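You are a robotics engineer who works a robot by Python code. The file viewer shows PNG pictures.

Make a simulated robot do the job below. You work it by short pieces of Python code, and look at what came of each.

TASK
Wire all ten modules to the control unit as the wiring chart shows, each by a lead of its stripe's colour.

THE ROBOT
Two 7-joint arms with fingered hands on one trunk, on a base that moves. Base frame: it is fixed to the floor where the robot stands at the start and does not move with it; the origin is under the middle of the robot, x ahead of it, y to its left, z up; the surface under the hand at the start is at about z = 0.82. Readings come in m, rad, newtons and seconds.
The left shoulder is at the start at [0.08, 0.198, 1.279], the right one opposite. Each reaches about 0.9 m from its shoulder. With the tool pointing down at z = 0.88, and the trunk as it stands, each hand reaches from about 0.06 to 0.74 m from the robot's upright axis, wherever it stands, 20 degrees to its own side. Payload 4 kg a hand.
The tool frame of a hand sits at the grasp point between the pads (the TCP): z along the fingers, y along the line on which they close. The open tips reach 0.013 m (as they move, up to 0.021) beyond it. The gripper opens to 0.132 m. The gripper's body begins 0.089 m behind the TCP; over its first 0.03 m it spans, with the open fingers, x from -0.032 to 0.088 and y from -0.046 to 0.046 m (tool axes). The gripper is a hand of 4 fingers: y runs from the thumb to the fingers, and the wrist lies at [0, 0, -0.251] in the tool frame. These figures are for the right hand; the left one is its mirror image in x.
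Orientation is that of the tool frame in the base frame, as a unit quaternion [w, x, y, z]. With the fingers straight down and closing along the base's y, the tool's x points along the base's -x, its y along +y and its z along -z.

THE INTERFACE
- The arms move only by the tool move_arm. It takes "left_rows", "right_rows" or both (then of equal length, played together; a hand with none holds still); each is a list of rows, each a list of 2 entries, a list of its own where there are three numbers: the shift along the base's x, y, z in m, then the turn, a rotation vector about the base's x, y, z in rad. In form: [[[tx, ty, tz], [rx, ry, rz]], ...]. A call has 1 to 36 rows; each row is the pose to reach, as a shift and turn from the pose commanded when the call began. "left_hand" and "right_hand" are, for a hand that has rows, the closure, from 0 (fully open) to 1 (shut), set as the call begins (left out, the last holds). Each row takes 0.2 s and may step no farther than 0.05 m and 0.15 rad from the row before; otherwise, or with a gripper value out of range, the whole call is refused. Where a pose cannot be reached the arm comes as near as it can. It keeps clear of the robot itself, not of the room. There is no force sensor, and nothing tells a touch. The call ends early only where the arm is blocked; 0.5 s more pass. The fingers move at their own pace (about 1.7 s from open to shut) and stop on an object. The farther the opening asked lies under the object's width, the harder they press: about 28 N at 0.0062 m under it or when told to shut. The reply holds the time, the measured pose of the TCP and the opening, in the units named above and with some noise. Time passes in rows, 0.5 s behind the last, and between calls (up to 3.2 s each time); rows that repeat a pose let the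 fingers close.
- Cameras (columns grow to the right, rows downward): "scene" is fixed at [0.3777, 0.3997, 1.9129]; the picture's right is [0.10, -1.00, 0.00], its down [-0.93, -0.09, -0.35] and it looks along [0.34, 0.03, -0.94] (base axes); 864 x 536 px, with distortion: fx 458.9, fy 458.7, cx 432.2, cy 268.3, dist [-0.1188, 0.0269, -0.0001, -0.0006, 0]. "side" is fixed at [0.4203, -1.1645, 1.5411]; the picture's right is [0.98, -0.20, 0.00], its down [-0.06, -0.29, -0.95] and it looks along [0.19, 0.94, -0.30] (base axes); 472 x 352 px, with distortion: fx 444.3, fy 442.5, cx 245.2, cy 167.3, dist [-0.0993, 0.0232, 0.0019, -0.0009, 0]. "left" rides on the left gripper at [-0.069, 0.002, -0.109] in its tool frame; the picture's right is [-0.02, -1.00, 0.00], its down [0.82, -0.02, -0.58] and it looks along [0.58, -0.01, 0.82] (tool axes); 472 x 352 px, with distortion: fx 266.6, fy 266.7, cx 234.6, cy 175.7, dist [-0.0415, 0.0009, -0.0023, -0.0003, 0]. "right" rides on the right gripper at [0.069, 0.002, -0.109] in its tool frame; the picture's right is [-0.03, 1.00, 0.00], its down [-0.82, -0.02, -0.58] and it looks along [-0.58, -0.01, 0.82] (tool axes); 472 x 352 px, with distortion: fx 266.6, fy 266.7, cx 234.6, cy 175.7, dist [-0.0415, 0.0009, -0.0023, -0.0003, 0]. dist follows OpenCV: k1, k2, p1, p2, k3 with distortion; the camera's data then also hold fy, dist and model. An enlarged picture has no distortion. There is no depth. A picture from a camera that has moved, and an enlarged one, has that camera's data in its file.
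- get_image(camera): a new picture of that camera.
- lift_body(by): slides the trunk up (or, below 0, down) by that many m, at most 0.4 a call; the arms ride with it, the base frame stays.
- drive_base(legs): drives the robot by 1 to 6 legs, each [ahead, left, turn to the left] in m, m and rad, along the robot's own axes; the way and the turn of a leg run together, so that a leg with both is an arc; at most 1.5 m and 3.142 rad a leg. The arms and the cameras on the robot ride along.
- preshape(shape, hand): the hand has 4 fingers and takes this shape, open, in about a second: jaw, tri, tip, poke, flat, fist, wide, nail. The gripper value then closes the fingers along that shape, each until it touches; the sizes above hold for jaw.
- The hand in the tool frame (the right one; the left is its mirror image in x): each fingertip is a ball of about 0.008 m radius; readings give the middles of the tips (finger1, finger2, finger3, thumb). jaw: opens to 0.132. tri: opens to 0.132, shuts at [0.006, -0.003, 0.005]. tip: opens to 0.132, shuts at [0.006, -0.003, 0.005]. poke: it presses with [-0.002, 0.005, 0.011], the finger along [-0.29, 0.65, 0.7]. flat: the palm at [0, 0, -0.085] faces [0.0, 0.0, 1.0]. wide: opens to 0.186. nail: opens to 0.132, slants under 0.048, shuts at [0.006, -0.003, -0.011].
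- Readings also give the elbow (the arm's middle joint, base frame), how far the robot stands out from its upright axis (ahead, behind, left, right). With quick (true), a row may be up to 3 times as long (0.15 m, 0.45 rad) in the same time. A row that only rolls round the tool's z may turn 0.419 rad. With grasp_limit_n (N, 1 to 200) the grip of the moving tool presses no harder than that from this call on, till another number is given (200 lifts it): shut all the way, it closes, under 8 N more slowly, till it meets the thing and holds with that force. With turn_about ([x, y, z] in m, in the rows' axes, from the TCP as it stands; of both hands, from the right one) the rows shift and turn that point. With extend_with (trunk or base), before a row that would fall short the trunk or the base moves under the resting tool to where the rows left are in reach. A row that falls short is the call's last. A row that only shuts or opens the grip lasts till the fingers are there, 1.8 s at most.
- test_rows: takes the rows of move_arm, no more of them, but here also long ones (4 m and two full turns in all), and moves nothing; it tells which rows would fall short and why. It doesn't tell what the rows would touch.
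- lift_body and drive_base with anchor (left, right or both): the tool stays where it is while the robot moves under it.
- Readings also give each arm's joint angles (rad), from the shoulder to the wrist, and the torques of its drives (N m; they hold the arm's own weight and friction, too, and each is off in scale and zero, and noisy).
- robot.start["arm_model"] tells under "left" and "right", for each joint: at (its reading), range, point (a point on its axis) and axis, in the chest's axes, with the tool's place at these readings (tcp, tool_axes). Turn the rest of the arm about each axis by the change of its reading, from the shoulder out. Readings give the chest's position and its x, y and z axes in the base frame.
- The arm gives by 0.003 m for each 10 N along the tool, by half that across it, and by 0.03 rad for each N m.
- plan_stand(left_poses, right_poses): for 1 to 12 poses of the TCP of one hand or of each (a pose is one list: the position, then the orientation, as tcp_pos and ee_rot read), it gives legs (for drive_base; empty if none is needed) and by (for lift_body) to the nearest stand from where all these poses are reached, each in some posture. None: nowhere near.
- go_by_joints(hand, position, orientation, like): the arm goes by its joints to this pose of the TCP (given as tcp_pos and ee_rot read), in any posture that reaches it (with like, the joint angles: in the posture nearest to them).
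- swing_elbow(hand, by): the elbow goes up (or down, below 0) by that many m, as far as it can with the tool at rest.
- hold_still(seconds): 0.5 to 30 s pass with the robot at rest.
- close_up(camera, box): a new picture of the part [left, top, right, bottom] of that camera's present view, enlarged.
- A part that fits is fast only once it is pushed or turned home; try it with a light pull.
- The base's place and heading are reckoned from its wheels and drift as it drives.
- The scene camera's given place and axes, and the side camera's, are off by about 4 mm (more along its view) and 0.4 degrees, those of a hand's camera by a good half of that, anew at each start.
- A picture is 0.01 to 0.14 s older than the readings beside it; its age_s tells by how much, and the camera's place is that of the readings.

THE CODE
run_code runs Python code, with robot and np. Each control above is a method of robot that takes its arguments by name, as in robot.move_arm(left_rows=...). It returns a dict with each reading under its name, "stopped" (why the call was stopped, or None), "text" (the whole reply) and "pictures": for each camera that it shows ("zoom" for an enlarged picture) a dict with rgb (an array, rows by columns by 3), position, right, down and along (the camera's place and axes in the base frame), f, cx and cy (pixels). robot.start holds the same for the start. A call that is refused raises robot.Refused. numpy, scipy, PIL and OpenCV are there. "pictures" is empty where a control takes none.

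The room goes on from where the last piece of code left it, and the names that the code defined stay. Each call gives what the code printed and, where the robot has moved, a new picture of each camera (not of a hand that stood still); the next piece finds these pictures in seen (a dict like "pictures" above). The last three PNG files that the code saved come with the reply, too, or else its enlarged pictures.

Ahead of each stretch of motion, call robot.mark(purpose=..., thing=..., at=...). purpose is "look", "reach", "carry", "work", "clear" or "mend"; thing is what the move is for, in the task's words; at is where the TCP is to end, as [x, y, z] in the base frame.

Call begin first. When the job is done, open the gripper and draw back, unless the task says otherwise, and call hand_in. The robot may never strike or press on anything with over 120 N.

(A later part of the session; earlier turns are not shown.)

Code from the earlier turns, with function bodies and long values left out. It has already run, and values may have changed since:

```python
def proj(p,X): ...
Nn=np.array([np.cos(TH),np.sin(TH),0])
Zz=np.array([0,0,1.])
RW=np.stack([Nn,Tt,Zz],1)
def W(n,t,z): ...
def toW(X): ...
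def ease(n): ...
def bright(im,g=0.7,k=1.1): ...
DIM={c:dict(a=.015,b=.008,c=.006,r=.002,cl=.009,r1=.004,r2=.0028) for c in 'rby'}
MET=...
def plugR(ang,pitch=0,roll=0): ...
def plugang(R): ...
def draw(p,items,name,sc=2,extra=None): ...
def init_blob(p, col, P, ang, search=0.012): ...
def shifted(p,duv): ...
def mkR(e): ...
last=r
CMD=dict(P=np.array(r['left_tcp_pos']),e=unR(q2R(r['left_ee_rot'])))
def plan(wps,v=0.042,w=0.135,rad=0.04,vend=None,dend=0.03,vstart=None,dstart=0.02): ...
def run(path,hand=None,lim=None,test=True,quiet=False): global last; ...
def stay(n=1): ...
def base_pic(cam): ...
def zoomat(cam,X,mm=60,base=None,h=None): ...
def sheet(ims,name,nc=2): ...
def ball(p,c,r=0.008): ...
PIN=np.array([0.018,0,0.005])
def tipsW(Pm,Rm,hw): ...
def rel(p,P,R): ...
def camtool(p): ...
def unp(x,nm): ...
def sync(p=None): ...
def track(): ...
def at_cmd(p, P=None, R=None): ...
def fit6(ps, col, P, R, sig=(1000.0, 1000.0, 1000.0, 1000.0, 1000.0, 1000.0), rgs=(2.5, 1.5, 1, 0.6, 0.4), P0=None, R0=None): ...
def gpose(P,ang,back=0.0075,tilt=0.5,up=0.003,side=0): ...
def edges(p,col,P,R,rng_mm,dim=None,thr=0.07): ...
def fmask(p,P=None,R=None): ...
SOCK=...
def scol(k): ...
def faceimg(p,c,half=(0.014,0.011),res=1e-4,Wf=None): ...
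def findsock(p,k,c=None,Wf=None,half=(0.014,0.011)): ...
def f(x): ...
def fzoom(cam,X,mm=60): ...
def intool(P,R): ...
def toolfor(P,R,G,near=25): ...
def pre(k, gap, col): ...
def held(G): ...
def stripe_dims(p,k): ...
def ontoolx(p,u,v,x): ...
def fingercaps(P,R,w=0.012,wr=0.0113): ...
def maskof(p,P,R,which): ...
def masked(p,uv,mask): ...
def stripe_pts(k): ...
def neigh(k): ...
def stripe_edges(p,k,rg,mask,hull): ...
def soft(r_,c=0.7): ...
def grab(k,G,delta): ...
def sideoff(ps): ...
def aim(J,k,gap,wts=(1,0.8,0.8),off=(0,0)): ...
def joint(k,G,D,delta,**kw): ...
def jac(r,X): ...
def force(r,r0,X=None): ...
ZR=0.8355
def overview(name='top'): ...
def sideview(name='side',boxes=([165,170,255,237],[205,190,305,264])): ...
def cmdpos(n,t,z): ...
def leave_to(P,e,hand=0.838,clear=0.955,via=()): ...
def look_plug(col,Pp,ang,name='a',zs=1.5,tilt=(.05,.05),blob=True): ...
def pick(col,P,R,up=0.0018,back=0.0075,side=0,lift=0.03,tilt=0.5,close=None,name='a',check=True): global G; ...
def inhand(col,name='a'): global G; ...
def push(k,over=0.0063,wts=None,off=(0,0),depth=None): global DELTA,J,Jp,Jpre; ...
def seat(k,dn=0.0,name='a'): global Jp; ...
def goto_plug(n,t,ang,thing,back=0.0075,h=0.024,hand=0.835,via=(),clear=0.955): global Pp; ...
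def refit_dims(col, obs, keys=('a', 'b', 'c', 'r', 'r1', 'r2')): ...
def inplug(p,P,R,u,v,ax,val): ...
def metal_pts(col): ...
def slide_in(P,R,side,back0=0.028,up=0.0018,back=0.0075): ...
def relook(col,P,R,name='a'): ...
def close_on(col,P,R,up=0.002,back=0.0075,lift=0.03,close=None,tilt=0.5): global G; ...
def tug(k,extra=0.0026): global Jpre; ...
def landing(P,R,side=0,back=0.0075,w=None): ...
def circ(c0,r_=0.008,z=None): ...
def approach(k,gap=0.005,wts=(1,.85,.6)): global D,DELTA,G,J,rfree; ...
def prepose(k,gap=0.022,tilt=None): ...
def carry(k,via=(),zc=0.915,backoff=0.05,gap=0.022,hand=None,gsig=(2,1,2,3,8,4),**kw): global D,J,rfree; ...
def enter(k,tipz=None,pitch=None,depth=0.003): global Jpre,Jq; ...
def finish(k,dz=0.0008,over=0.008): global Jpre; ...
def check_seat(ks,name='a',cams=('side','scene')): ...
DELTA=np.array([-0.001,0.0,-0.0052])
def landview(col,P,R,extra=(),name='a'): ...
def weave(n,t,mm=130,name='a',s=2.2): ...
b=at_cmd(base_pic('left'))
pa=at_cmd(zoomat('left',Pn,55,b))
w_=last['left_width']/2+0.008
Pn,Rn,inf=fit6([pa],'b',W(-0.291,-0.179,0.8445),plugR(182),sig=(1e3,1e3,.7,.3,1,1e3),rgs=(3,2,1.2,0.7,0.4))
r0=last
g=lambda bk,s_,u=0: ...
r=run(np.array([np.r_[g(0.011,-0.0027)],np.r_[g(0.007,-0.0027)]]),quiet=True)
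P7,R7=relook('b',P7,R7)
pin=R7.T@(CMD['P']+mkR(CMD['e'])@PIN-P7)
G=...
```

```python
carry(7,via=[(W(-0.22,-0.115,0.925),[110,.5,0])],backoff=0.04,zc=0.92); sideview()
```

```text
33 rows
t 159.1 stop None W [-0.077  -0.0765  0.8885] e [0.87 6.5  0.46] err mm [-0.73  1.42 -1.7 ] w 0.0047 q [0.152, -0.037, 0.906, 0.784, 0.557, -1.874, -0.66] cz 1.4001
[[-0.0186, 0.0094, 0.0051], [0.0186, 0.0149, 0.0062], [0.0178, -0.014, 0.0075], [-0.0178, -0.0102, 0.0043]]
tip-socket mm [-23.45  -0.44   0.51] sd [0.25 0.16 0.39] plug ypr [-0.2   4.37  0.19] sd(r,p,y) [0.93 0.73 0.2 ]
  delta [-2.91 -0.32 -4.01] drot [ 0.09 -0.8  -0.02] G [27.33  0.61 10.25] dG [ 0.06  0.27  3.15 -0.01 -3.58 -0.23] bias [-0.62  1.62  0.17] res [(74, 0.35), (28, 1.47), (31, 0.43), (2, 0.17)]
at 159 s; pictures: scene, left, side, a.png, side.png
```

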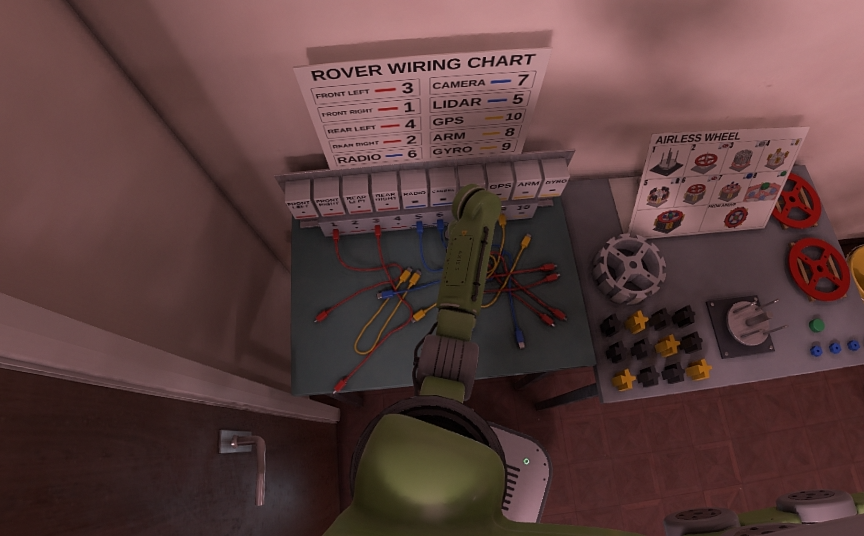

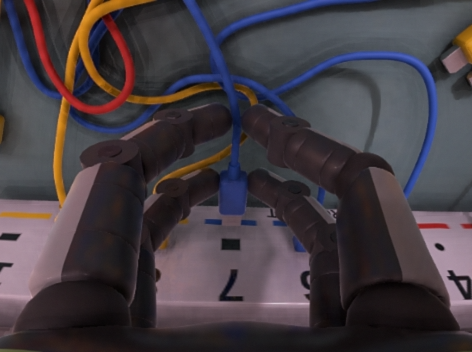

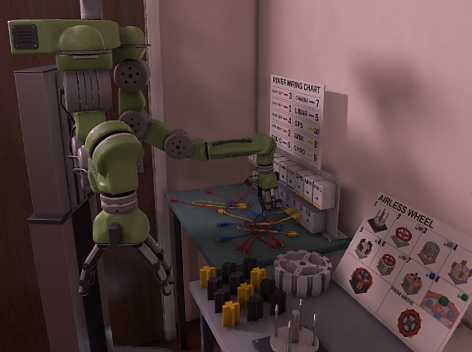

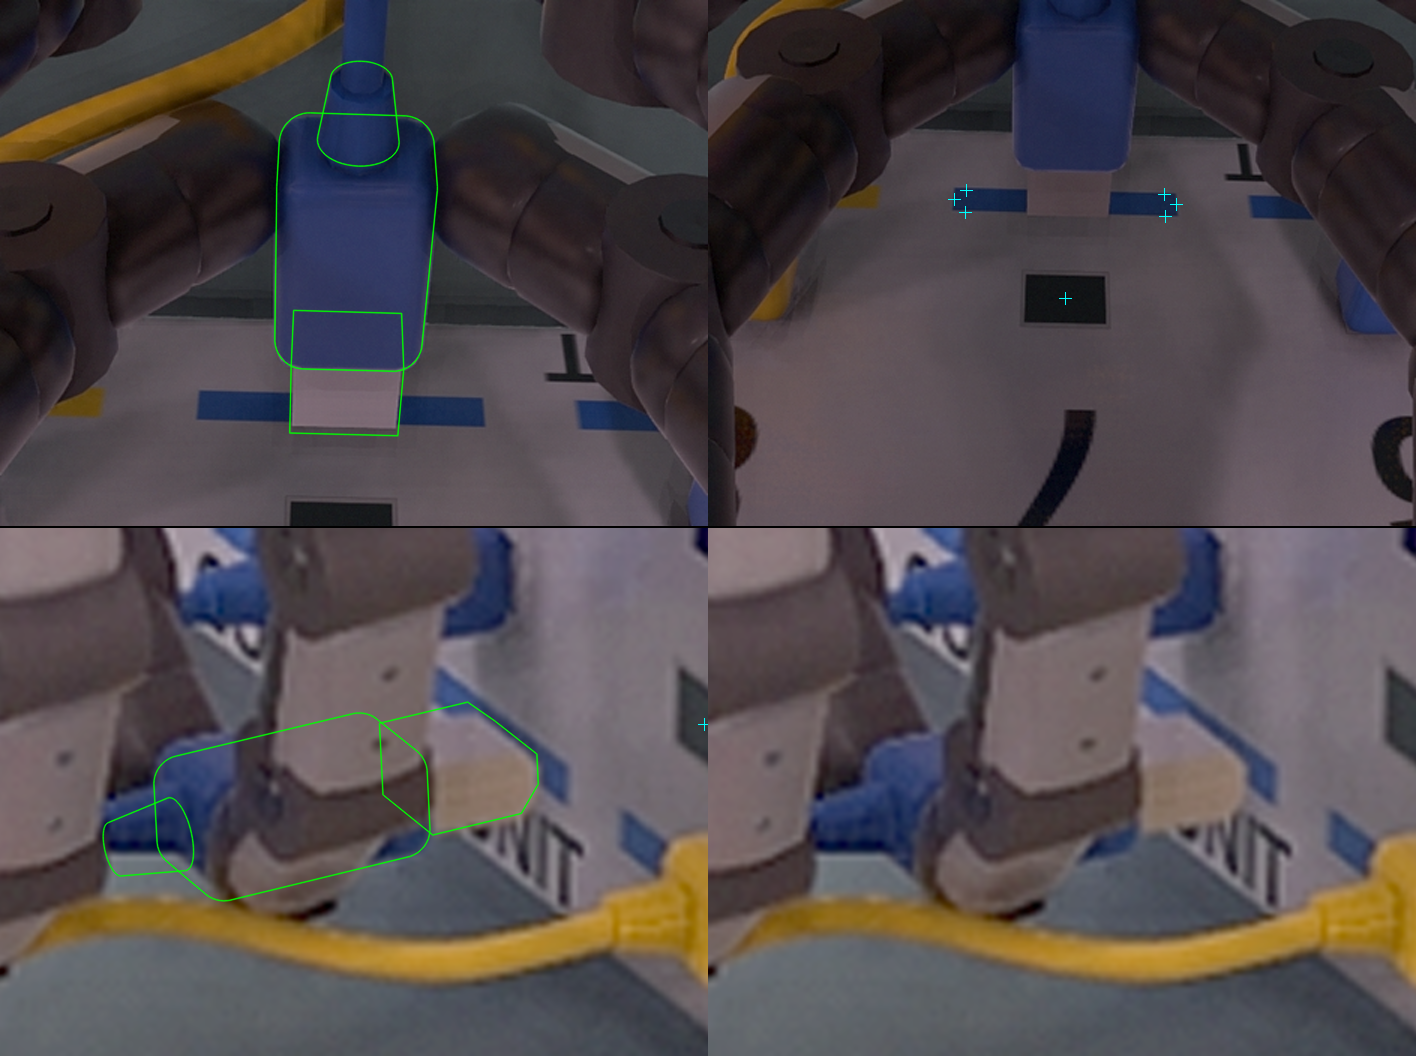

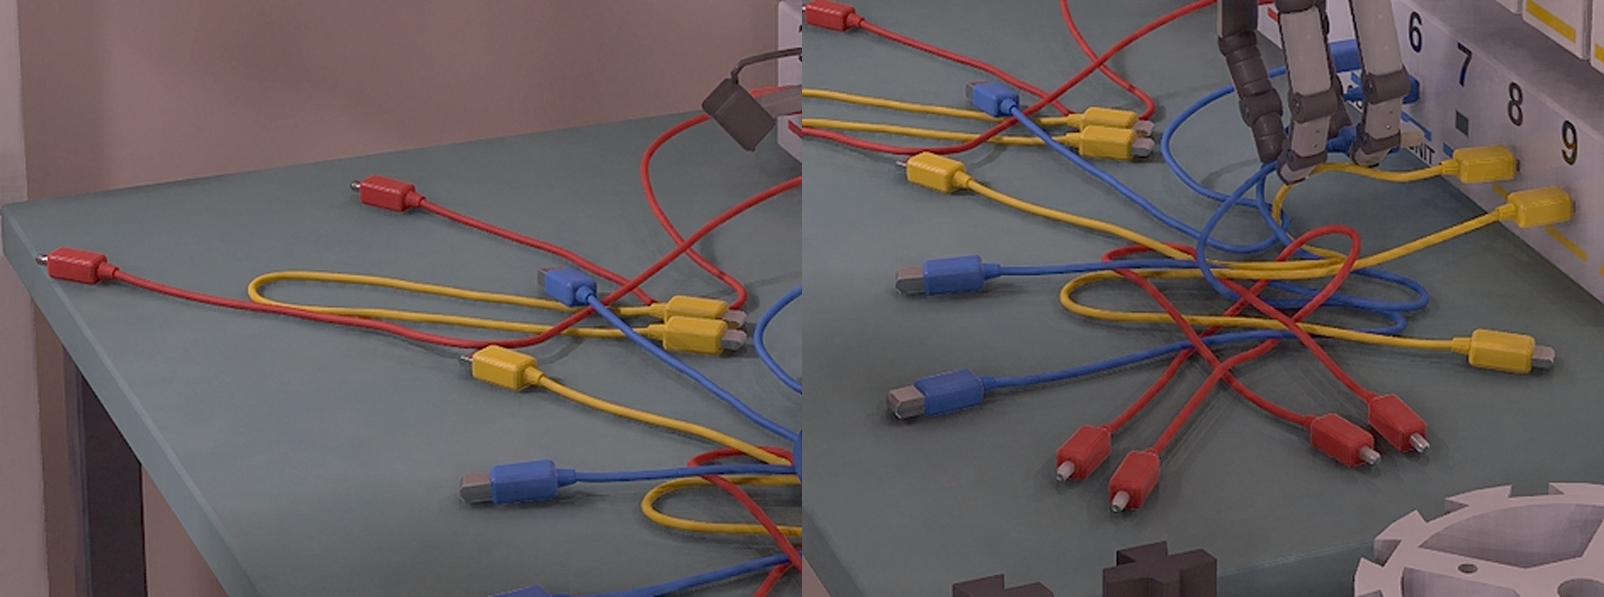

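```python
D=grab(7,G,DELTA);J=joint(7,G,D,DELTA,gsig=(1,.6,0.7,2,3,2),dsig=(.7,.5,.6))
```

```text
tip-socket mm [-23.18  -0.44  -0.79] sd [0.19 0.14 0.27] plug ypr [ 0.   -0.15 -0.02] sd(r,p,y) [0.78 0.54 0.18]
  delta [-1.27 -0.4  -4.57] drot [ 0.17 -0.42  0.08] G [26.12  0.66  8.49] dG [-1.14  0.31  1.39 -0.28  0.56 -0.14] bias [-0.45  0.21  0.02] res [(68, 0.27), (21, 0.17), (31, 0.41), (2, 0.19)]
at 159 s; pictures: a.png
```

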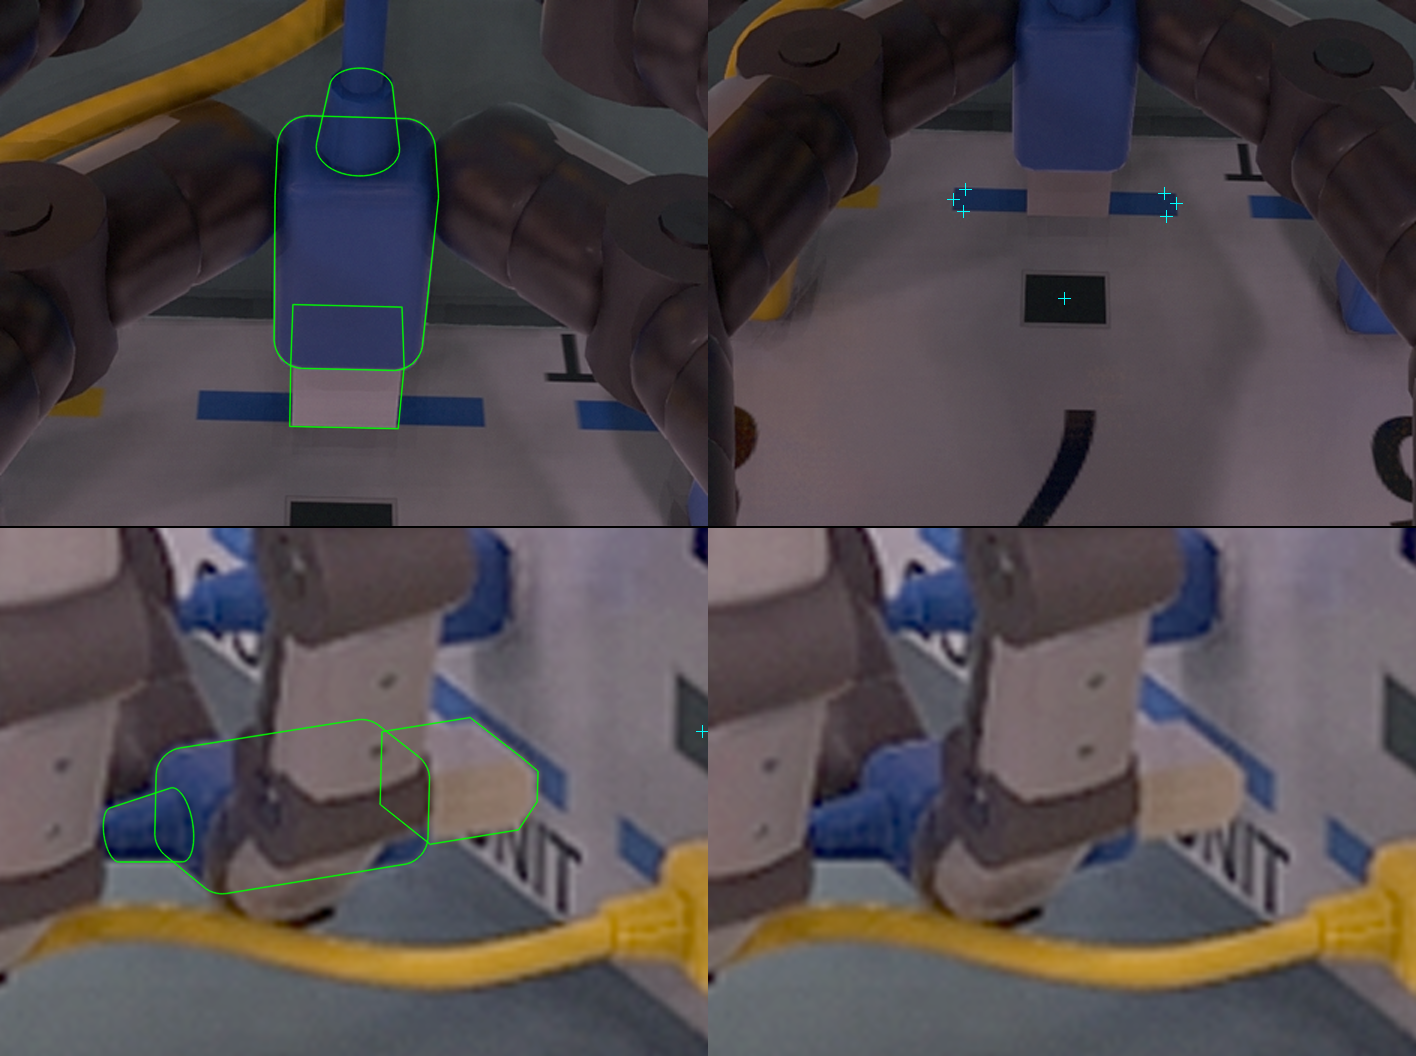

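```python
push(7,over=0.008)
```

```text
t 162.1 stop None W [-0.0333 -0.0759  0.8915] e [0.87 6.74 0.55] err mm [-1.75  1.55  0.61] w 0.0075 q [0.18, 0.176, 0.775, 0.653, 0.52, -1.799, -0.721] cz 1.4001
push (array([0.3, 0.3, 2.4]), 4.0) [[0.0179, 0.011, 0.0054], [0.0179, -0.0123, 0.0057]]
tip-socket mm [11.58 -0.49 -6.34] sd [0.42 0.61 0.58] plug ypr [-0.73 -7.08 -0.19] sd(r,p,y) [0.78 1.11 1.  ]
  delta [-1.14 -0.09 -4.31] drot [-0.01  0.12  0.18] G [15.99  0.95 10.48] dG [-8.93  0.3   1.99  0.03  6.9  -0.81] bias [0.5  0.65 0.  ] res [(27, 0.44), (22, 0.93), (20, 0.22)]
at 162 s; pictures: scene, left, side, a.png
```

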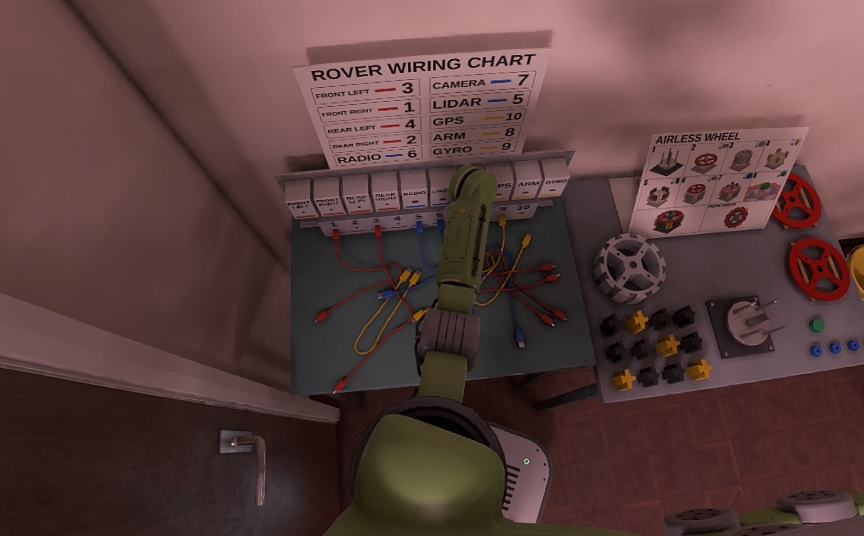

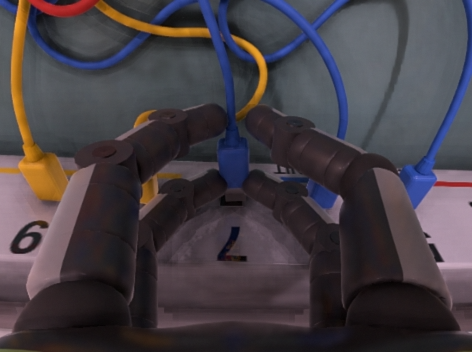

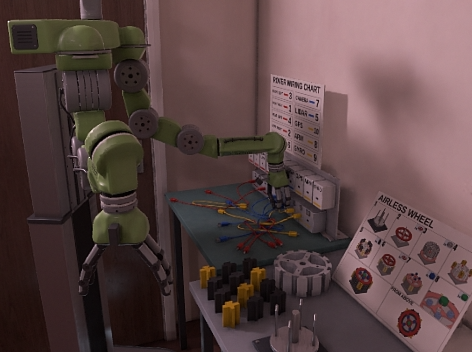

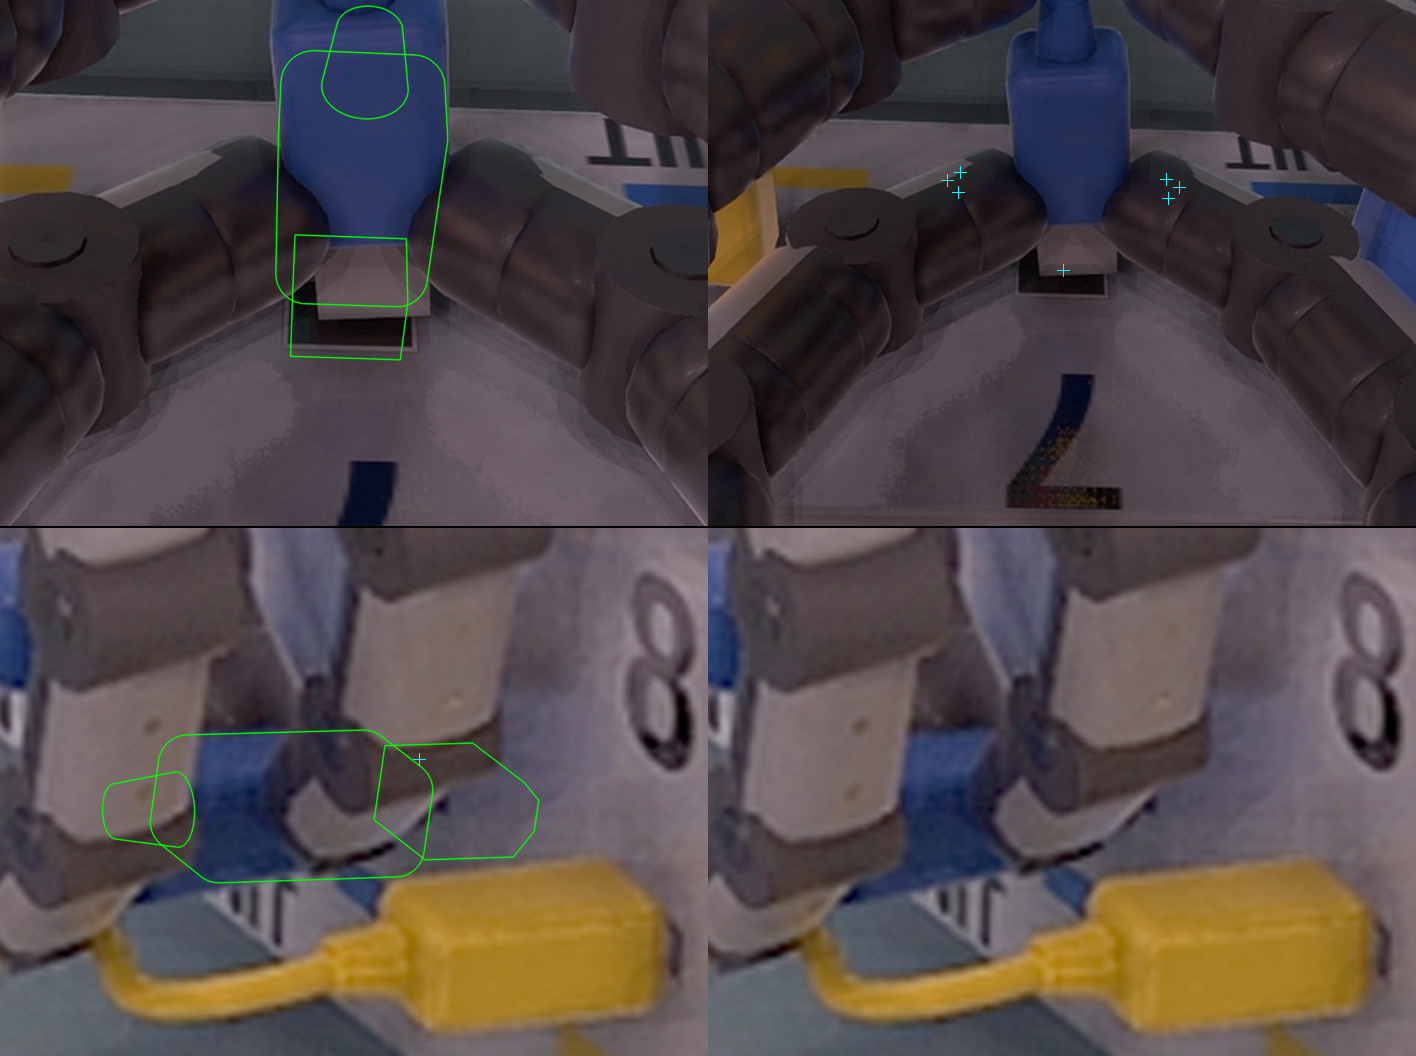

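```python
print([np.array(robot.get_image(camera='left').get('left_fingertips',[0])).round(4).tolist() for i in range(1)], last['left_fingertips'])
b=at_cmd(base_pic('left'),CMD['P']+RW@np.array([-0.0011,-0.0002,-0.0043]),mkR(CMD['e']))
Pq=W(-0.0275,-0.077,0.8785)
pa=at_cmd(zoomat('left',Pq,70,b),CMD['P']+RW@np.array([-0.0011,-0.0002,-0.0043]),mkR(CMD['e']))
Pt=CMD['P']+RW@np.array([-0.0011,-0.0002,-0.0043]);Rt=mkR(CMD['e'])
pa['mask']=[(c0,r_) for c0,r_,s_,x_ in fingercaps(Pt,Rt,0.0115,0.010)]
ps=fzoom('side',Pq);ps=shifted(ps,sideoff(ps));ps['mask']=maskof(ps,Pt,Rt,'side')
Pq,Rq,inf=fit6([pa,ps],'b',Pq,plugR(2,-3),sig=(2,3,3,3,6,5),rgs=(3,2,1.5,1,.6))
print(toW(Pq),plugang(Rq),inf,'tip',(toW(Pq+Rq[:,0]*(DIM['b']['a']+MET['b']['l']))-SOCK[7])*1e3,'G',Rt.T@(Pq-Pt)*1e3)
print(DIM['b'],MET['b'])
q=dict(ps);q['rgb']=bright(ps['rgb'],0.8);u=proj(ps,Pq)[0]*6;y0=int(u[1]-264);x0=int(u[0]-354)
sheet([draw(pa,[('b',Pq,Rq)],None,1.5),draw(pa,[],None,1.5),draw(q,[('b',Pq,Rq)],None,6)[y0:y0+528,x0:x0+708],draw(q,[],None,6)[y0:y0+528,x0:x0+708]],'a')
```

```text
[[0]] [[-0.0172, 0.0122, 0.0054], [0.0179, 0.011, 0.0054], [0.0179, -0.0123, 0.0057], [-0.018, -0.0123, 0.0053]]
[-0.0255 -0.078   0.8782] [ 4.9156  0.2462 -0.8935] {'med': 0.57, 'n': 80, 'sd': [0.25, 0.11, 0.25, 1.34, 1.24, 0.47]} tip [ 1.8127  2.3155 -2.646 ] G [6.1471 0.5155 9.1463]
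{'a': np.float64(0.013874760175387985), 'b': np.float64(0.007933999293540505), 'c': np.float64(0.006480089412828006), 'r': np.float64(0.0031511791669292808), 'cl': 0.0075, 'r1': np.float64(0.004050572839568597), 'r2': np.float64(0.002966976038567779)} {'l': 0.0135, 'w': 0.0061, 'h': 0.0043, 'ch': 0.0027}
at 162 s; pictures: a.png
```

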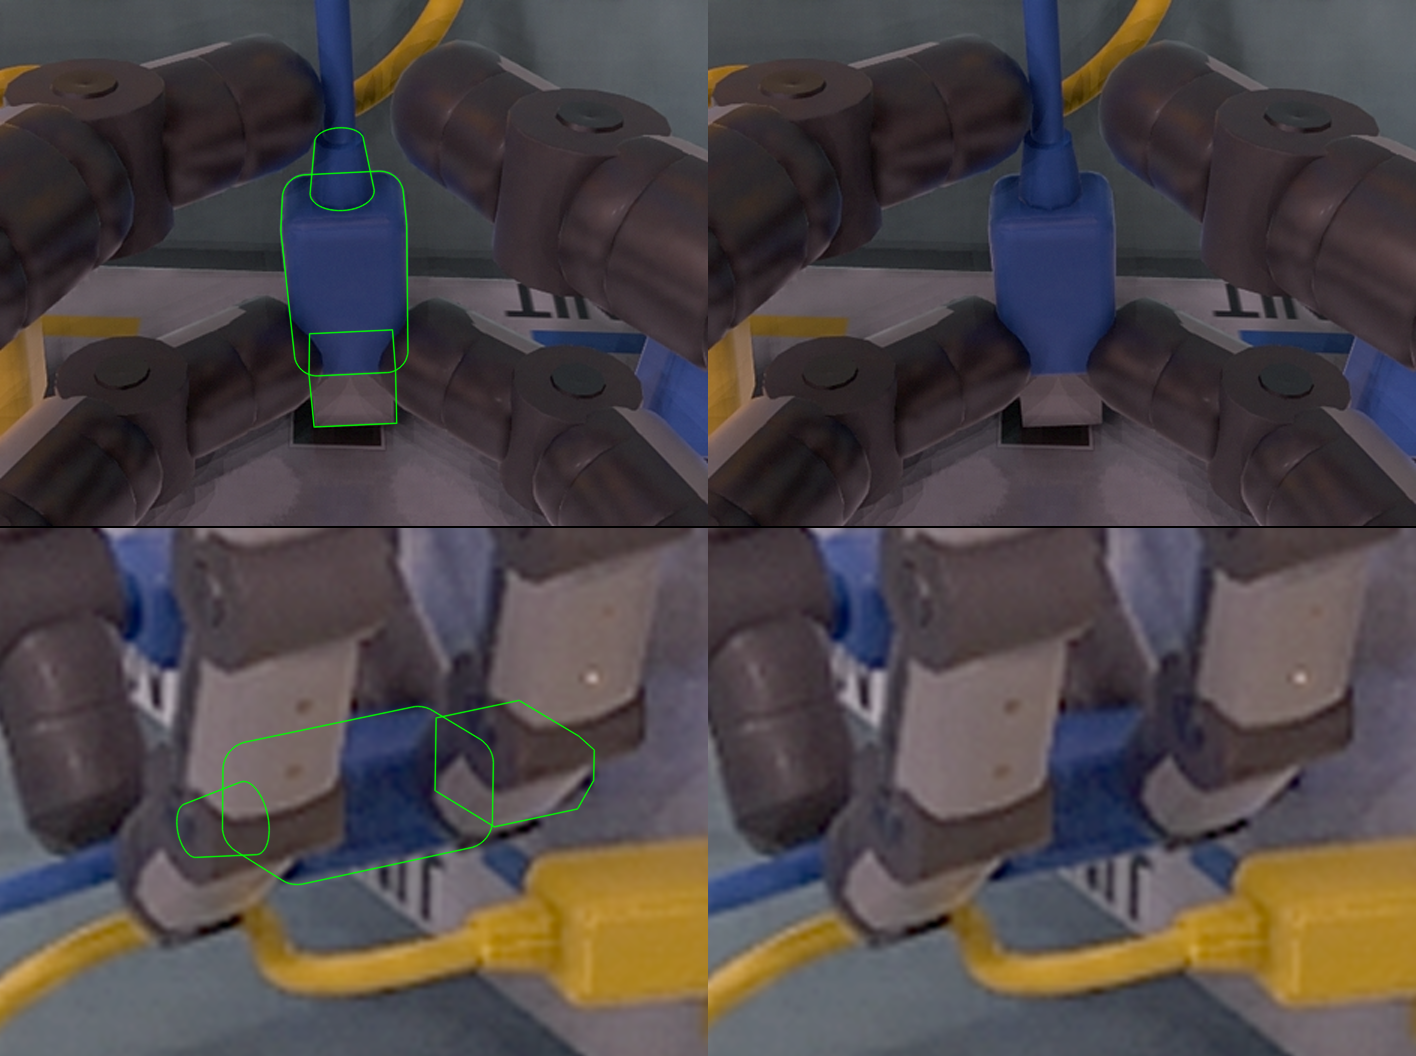

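```python
robot.mark(purpose='mend',thing='blue plug that missed port 7',at=(CMD['P']-0.008*Nn).tolist())
path=np.r_[stay(3),plan([(CMD['P']-0.008*Nn+0.002*Zz,CMD['e'])],v=0.004)]
r=run(path,hand=1.0,lim=9);print(r['left_fingertips'])
def loosefit(k,col,Pq,Rq,name='a',sig=(2,3,3,3,8,5),dl=(-0.0011,-0.0002,-0.0045)):
    Pt=CMD['P']+RW@np.array(dl);Rt=mkR(CMD['e']);b=at_cmd(base_pic('left'),Pt,Rt);pa=at_cmd(zoomat('left',Pq,75,b),Pt,Rt)
    pa['mask']=maskof(pa,Pt,Rt,'left');ps=fzoom('side',Pq);ps=shifted(ps,sideoff(ps));ps['mask']=maskof(ps,Pt,Rt,'side')
    Pq,Rq,inf=fit6([pa,ps],col,Pq,Rq,sig=sig,rgs=(3,2,1.5,1,.6))
    print(toW(Pq),plugang(Rq),inf,'tip',(toW(Pq+Rq[:,0]*(DIM[col]['a']+MET[col]['l']))-SOCK[k])*1e3,'G',Rt.T@(Pq-Pt)*1e3)
    q=dict(ps);q['rgb']=bright(ps['rgb'],0.8);u=proj(ps,Pq)[0]*6;y0=max(0,int(u[1]-264));x0=max(0,int(u[0]-354))
    sheet([draw(pa,[(col,Pq,Rq)],None,1.5),draw(pa,[],None,1.5),draw(q,[(col,Pq,Rq)],None,6)[y0:y0+528,x0:x0+708],draw(q,[],None,6)[y0:y0+528,x0:x0+708]],name);return Pq,Rq
Pq,Rq=loosefit(7,'b',Pq-0.009*Nn,plugR(1,-5))
```

```text
t 164.3 stop None W [-0.0395 -0.0752  0.8924] e [0.89 6.97 0.41] err mm [ 0.08  2.27 -0.49] w 0.0001 q [0.175, 0.133, 0.808, 0.679, 0.531, -1.82, -0.709] cz 1.4001
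[[-0.0179, 0.0091, 0.0065], [0.0179, 0.011, 0.0054], [0.0181, -0.0097, 0.0051], [-0.0182, -0.0064, 0.0057]]
[-0.0332 -0.0778  0.8794] [ 5.403 -2.376  2.48 ] {'med': 0.77, 'n': 89, 'sd': [0.25, 0.11, 0.25, 1.36, 1.0, 0.55]} tip [-5.949   2.7996 -2.7159] G [6.3576 0.2705 9.7954]
at 164 s; pictures: scene, left, side, a.png
```

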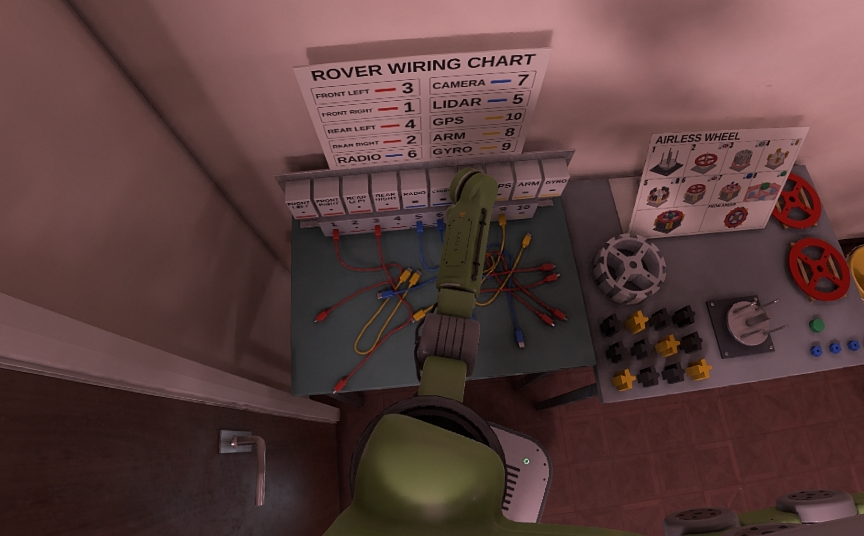

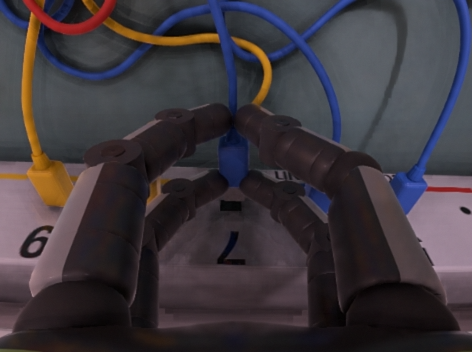

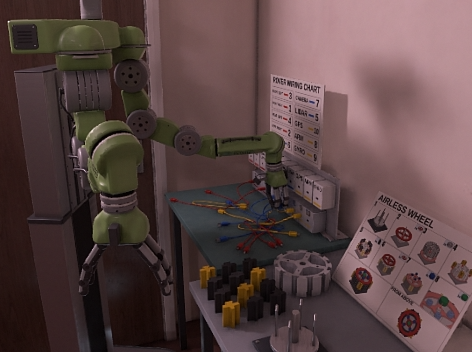

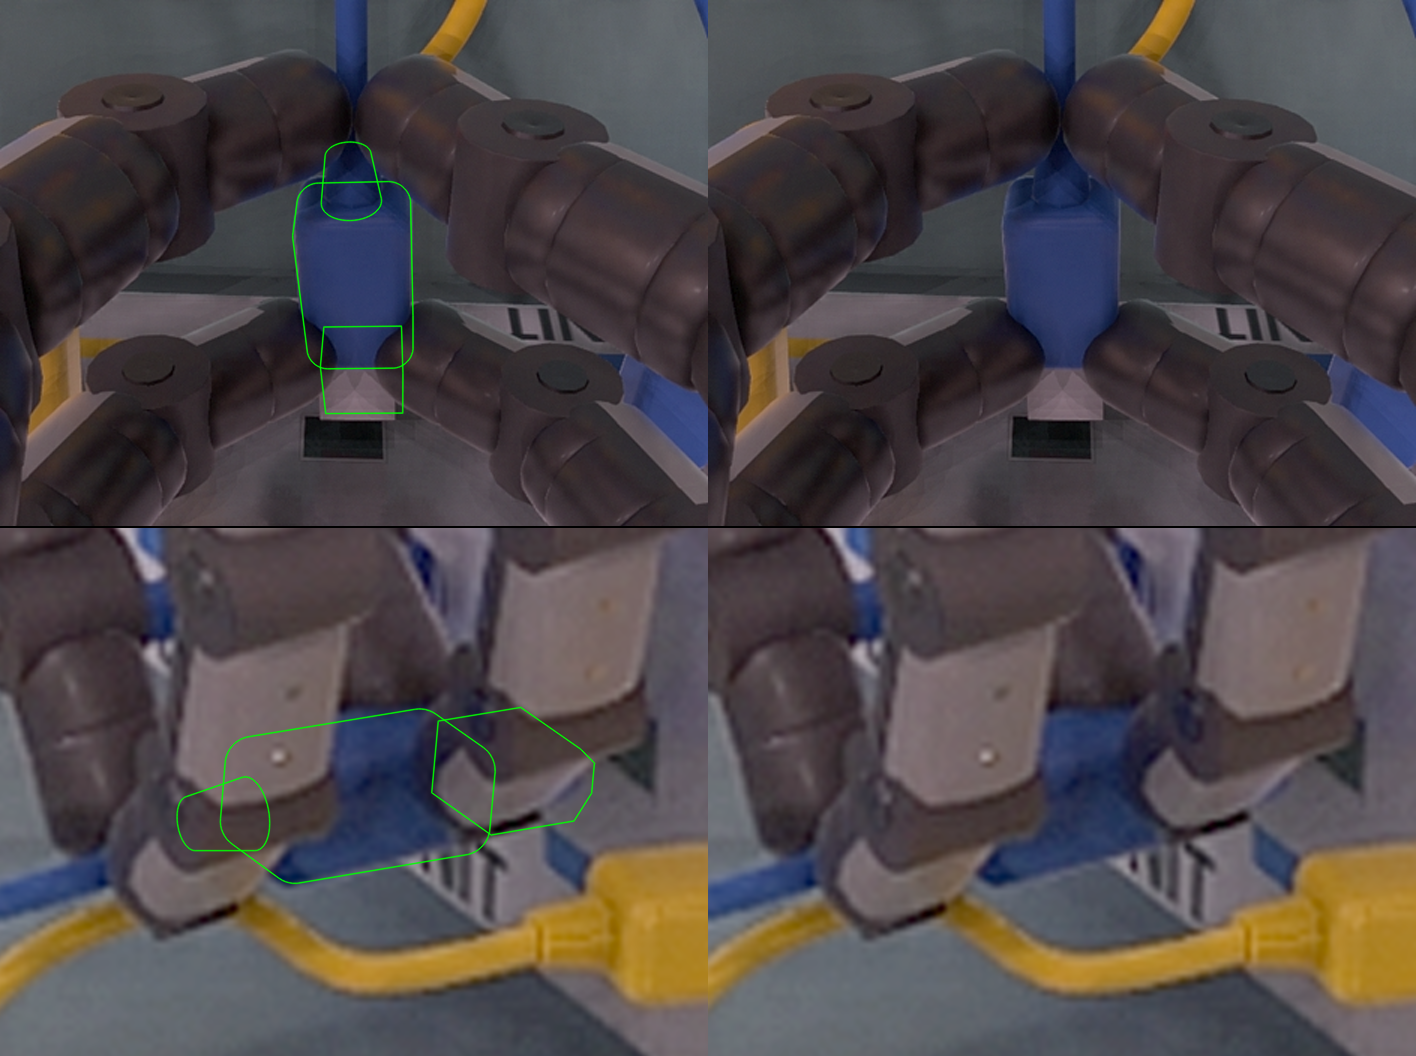

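```python
tipT=np.array([0.0325,0.0012,0.0125])   # tip in tool frame (rough)
def about(tipT,d,de):
    e=CMD['e']+de;X=CMD['P']+mkR(CMD['e'])@tipT+RW@np.array(d);return X-mkR(e)@tipT,e
Pn_,en_=about(tipT,[0.006,-0.0025,0.002],[-3,2.5,0])
robot.mark(purpose='mend',thing='blue plug into port 7',at=Pn_.tolist())
r=run(plan([(Pn_-0.003*Nn,en_),(Pn_,en_)],v=0.003,w=0.04,rad=0.002));rfree=r
def tipview(k,name='a',mm=36):
    Pt=CMD['P']+RW@DELTA;Rt=mkR(CMD['e']);b=at_cmd(base_pic('left'),Pt,Rt);pk=at_cmd(zoomat('left',W(*SOCK[k]),mm,b),Pt,Rt)
    ps=fzoom('side',W(*SOCK[k])-0.015*Nn);ps=shifted(ps,sideoff(ps));q=dict(ps);q['rgb']=bright(ps['rgb'],0.75);u=proj(ps,W(*SOCK[k])-0.015*Nn)[0]*6;y0=max(0,int(u[1]-264));x0=max(0,int(u[0]-354))
    pk['rgb']=bright(pk['rgb'],0.6);sheet([draw(pk,[],None,1.5),draw(q,[],None,6)[y0:y0+528,x0:x0+708]],name);return pk
DELTA=np.array([-0.0011,-0.0003,-0.0047]);pk=tipview(7)
```

```text
t 166.1 stop None W [-0.0338 -0.0768  0.894 ] e [-2.    9.37  0.51] err mm [0.05 1.45 0.59] w 0.0001 q [0.176, 0.113, 0.805, 0.716, 0.508, -1.778, -0.778] cz 1.4001
at 166 s; pictures: scene, left, side, a.png
```

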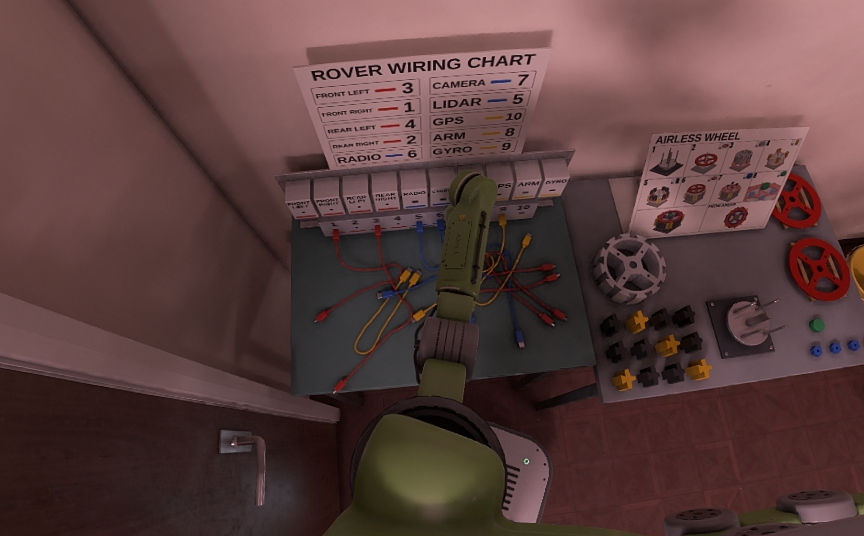

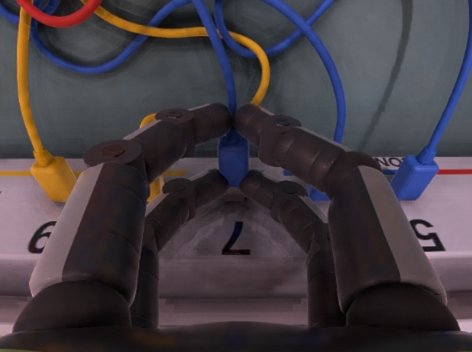

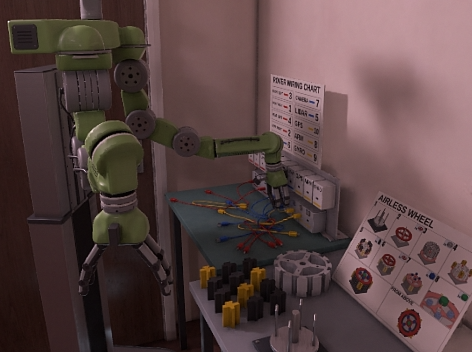

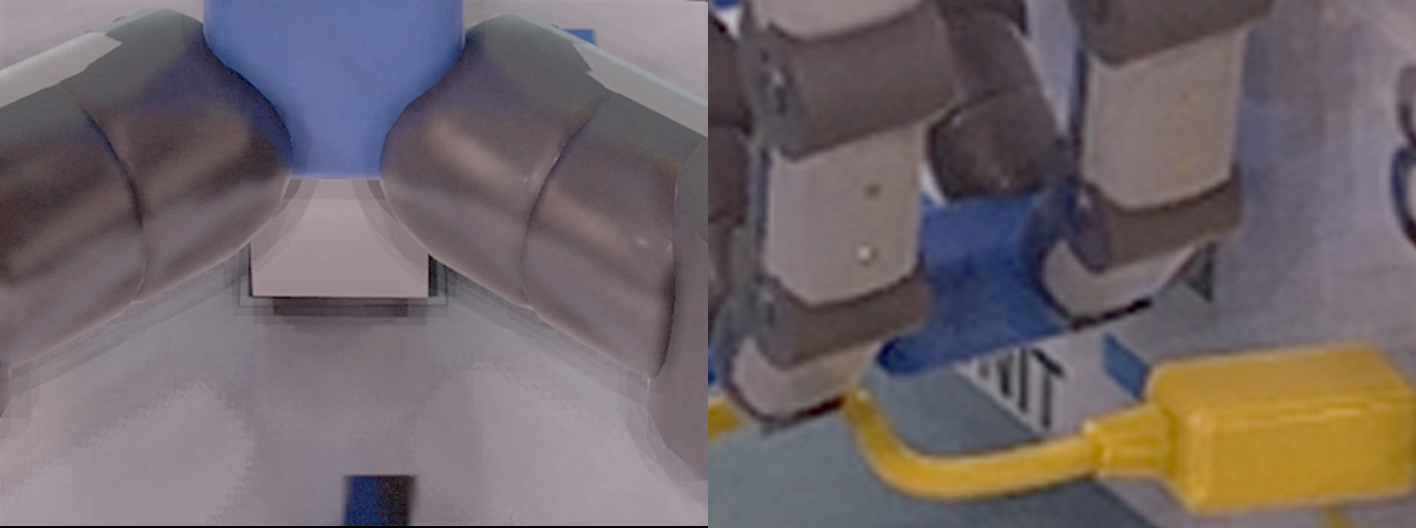

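```python
Rc=mkR(CMD['e']);G=(np.array([0.0064,0.0003,0.0095]),Rc.T@plugR(0.3,1.0))
D=grab(7,G,DELTA);D['pa']=zoomat('left',held(G)[0],66,at_cmd(base_pic('left')))
J=joint(7,G,D,DELTA,sock=False,gsig=(1.5,.6,1,1,3,2),dsig=(.5,.4,.5))
```

```text
tip-socket mm [0.35 0.34 2.21] sd [0.26 0.27 0.38] plug ypr [ 1.51  3.7  -0.07] sd(r,p,y) [0.79 0.83 0.4 ]
  delta [-1.13  0.5  -3.08] drot [-0.06 -0.25  0.41] G [ 6.42  0.49 10.09] dG [ 0.02  0.19  0.59  0.03 -2.45  0.79] bias [-0.91 -0.05  0.33] res [(73, 0.39), (21, 0.27), (20, 0.56)]
at 166 s; pictures: a.png
```

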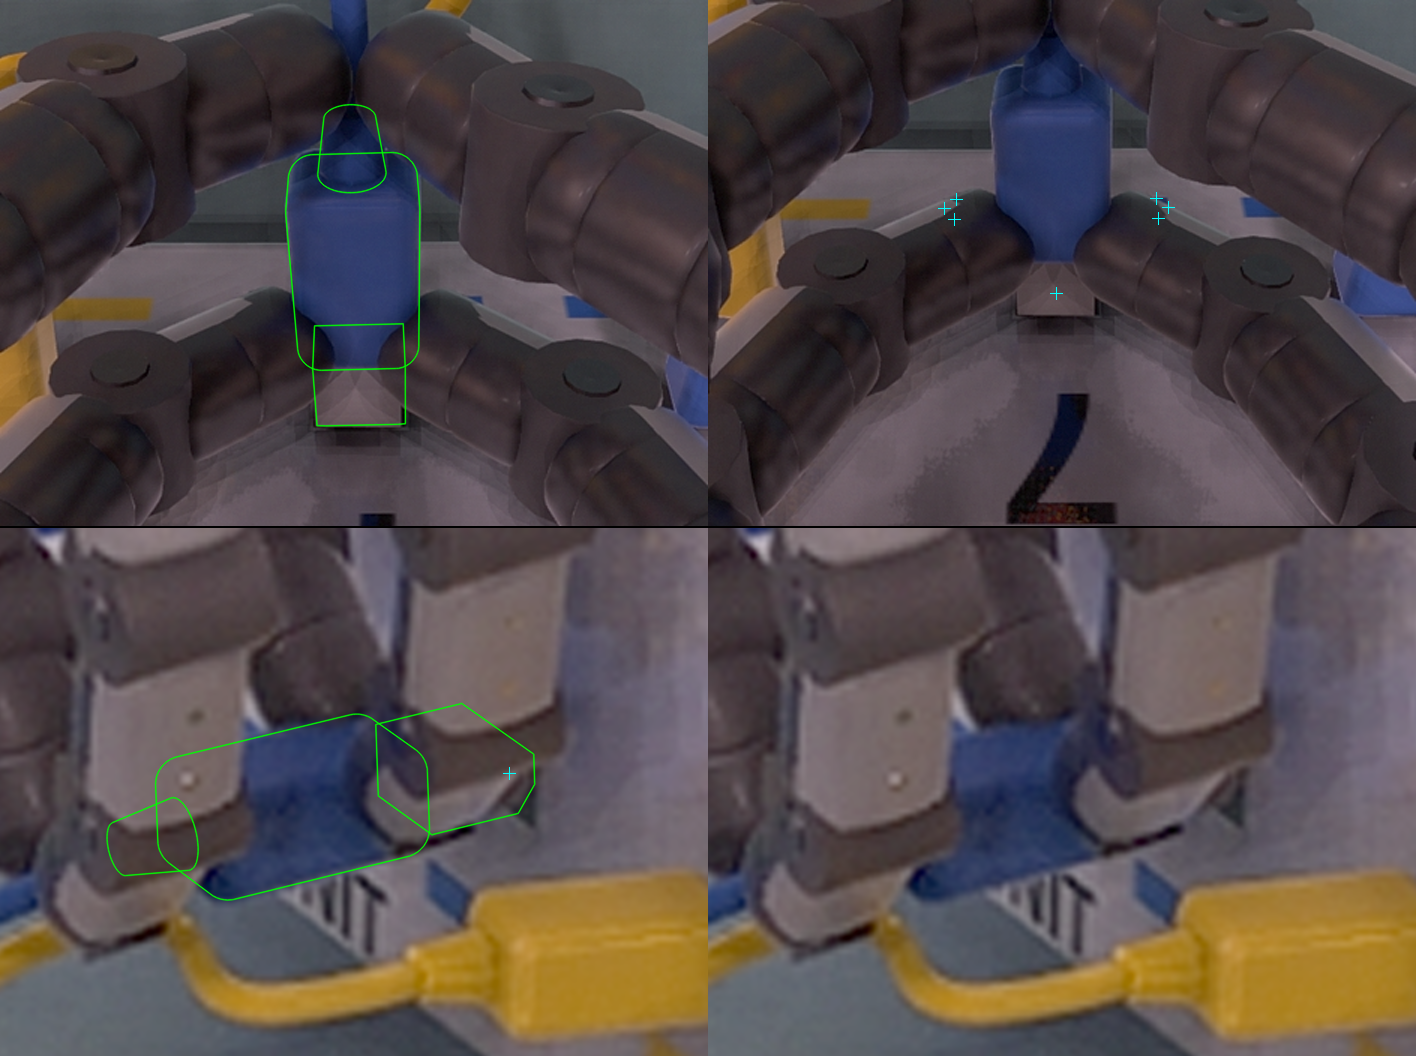

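```python
Pn_,en_=about(tipT,[0.0015,0.0001,-0.0016],[-0.8,-2.8,0])
r=run(np.array([np.r_[Pn_-0.001*Nn,en_],np.r_[Pn_,en_]]));print(force(r,rfree));pk=tipview(7)
```

```text
t 166.8 stop None W [-0.0323 -0.0759  0.893 ] e [-3.06  6.83  0.66] err mm [-0.36  1.81 -0.46] w 0.0001 q [0.182, 0.175, 0.782, 0.658, 0.532, -1.812, -0.787] cz 1.4001
(array([-0.2,  0. ,  1.3]), 1.7)
at 167 s; pictures: scene, side, a.png
```

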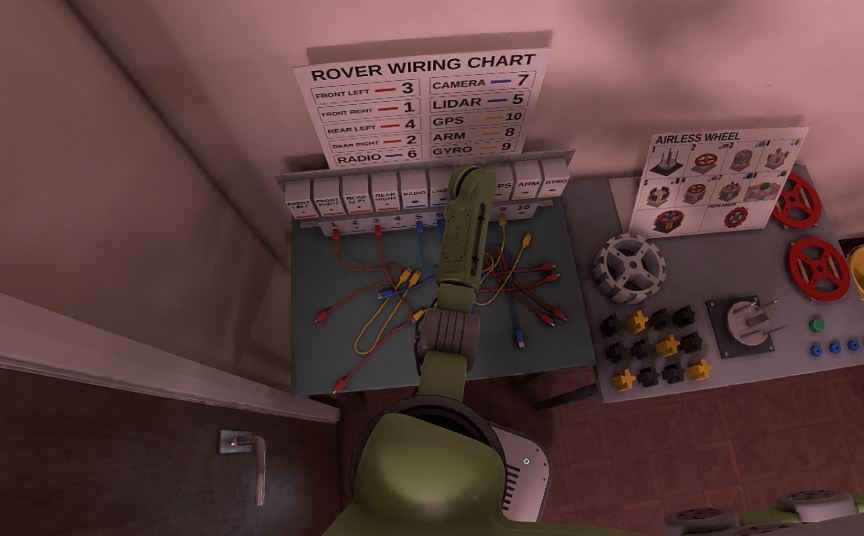

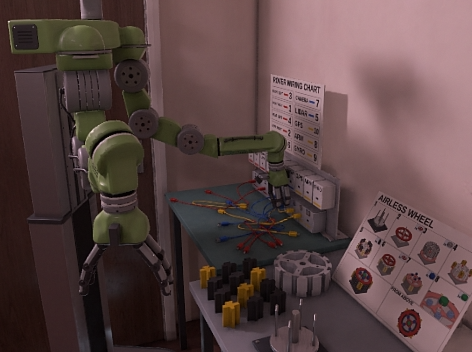

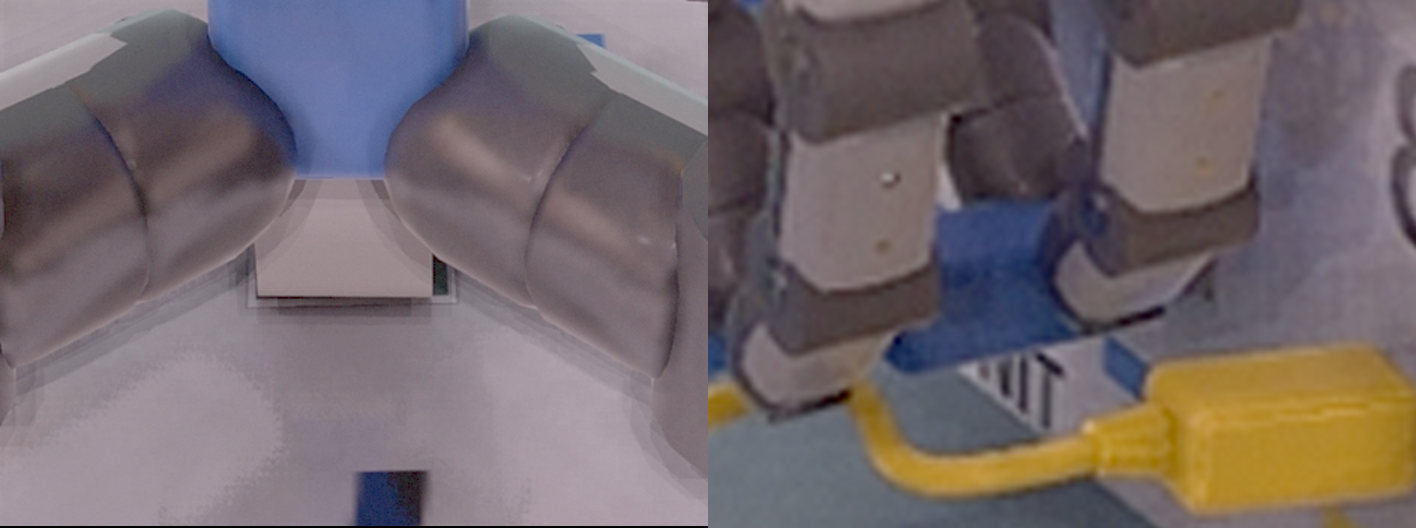

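```python
A_=CMD['P']+RW@np.array([0,0.00045,-0.0011]);B_=A_+0.002*Nn
r=run(np.array([np.r_[A_,CMD['e']],np.r_[B_,CMD['e']]]));print(force(r,rfree));pk=tipview(7)
```

```text
t 167.7 stop None W [-0.0307 -0.0749  0.8931] e [-3.06  6.94  0.65] err mm [-0.76  2.27  0.74] w 0.0001 q [0.185, 0.188, 0.768, 0.649, 0.529, -1.803, -0.794] cz 1.4013
(array([ 2.8,  0.7, -0.7]), 1.6)
at 168 s; pictures: scene, side, a.png
```

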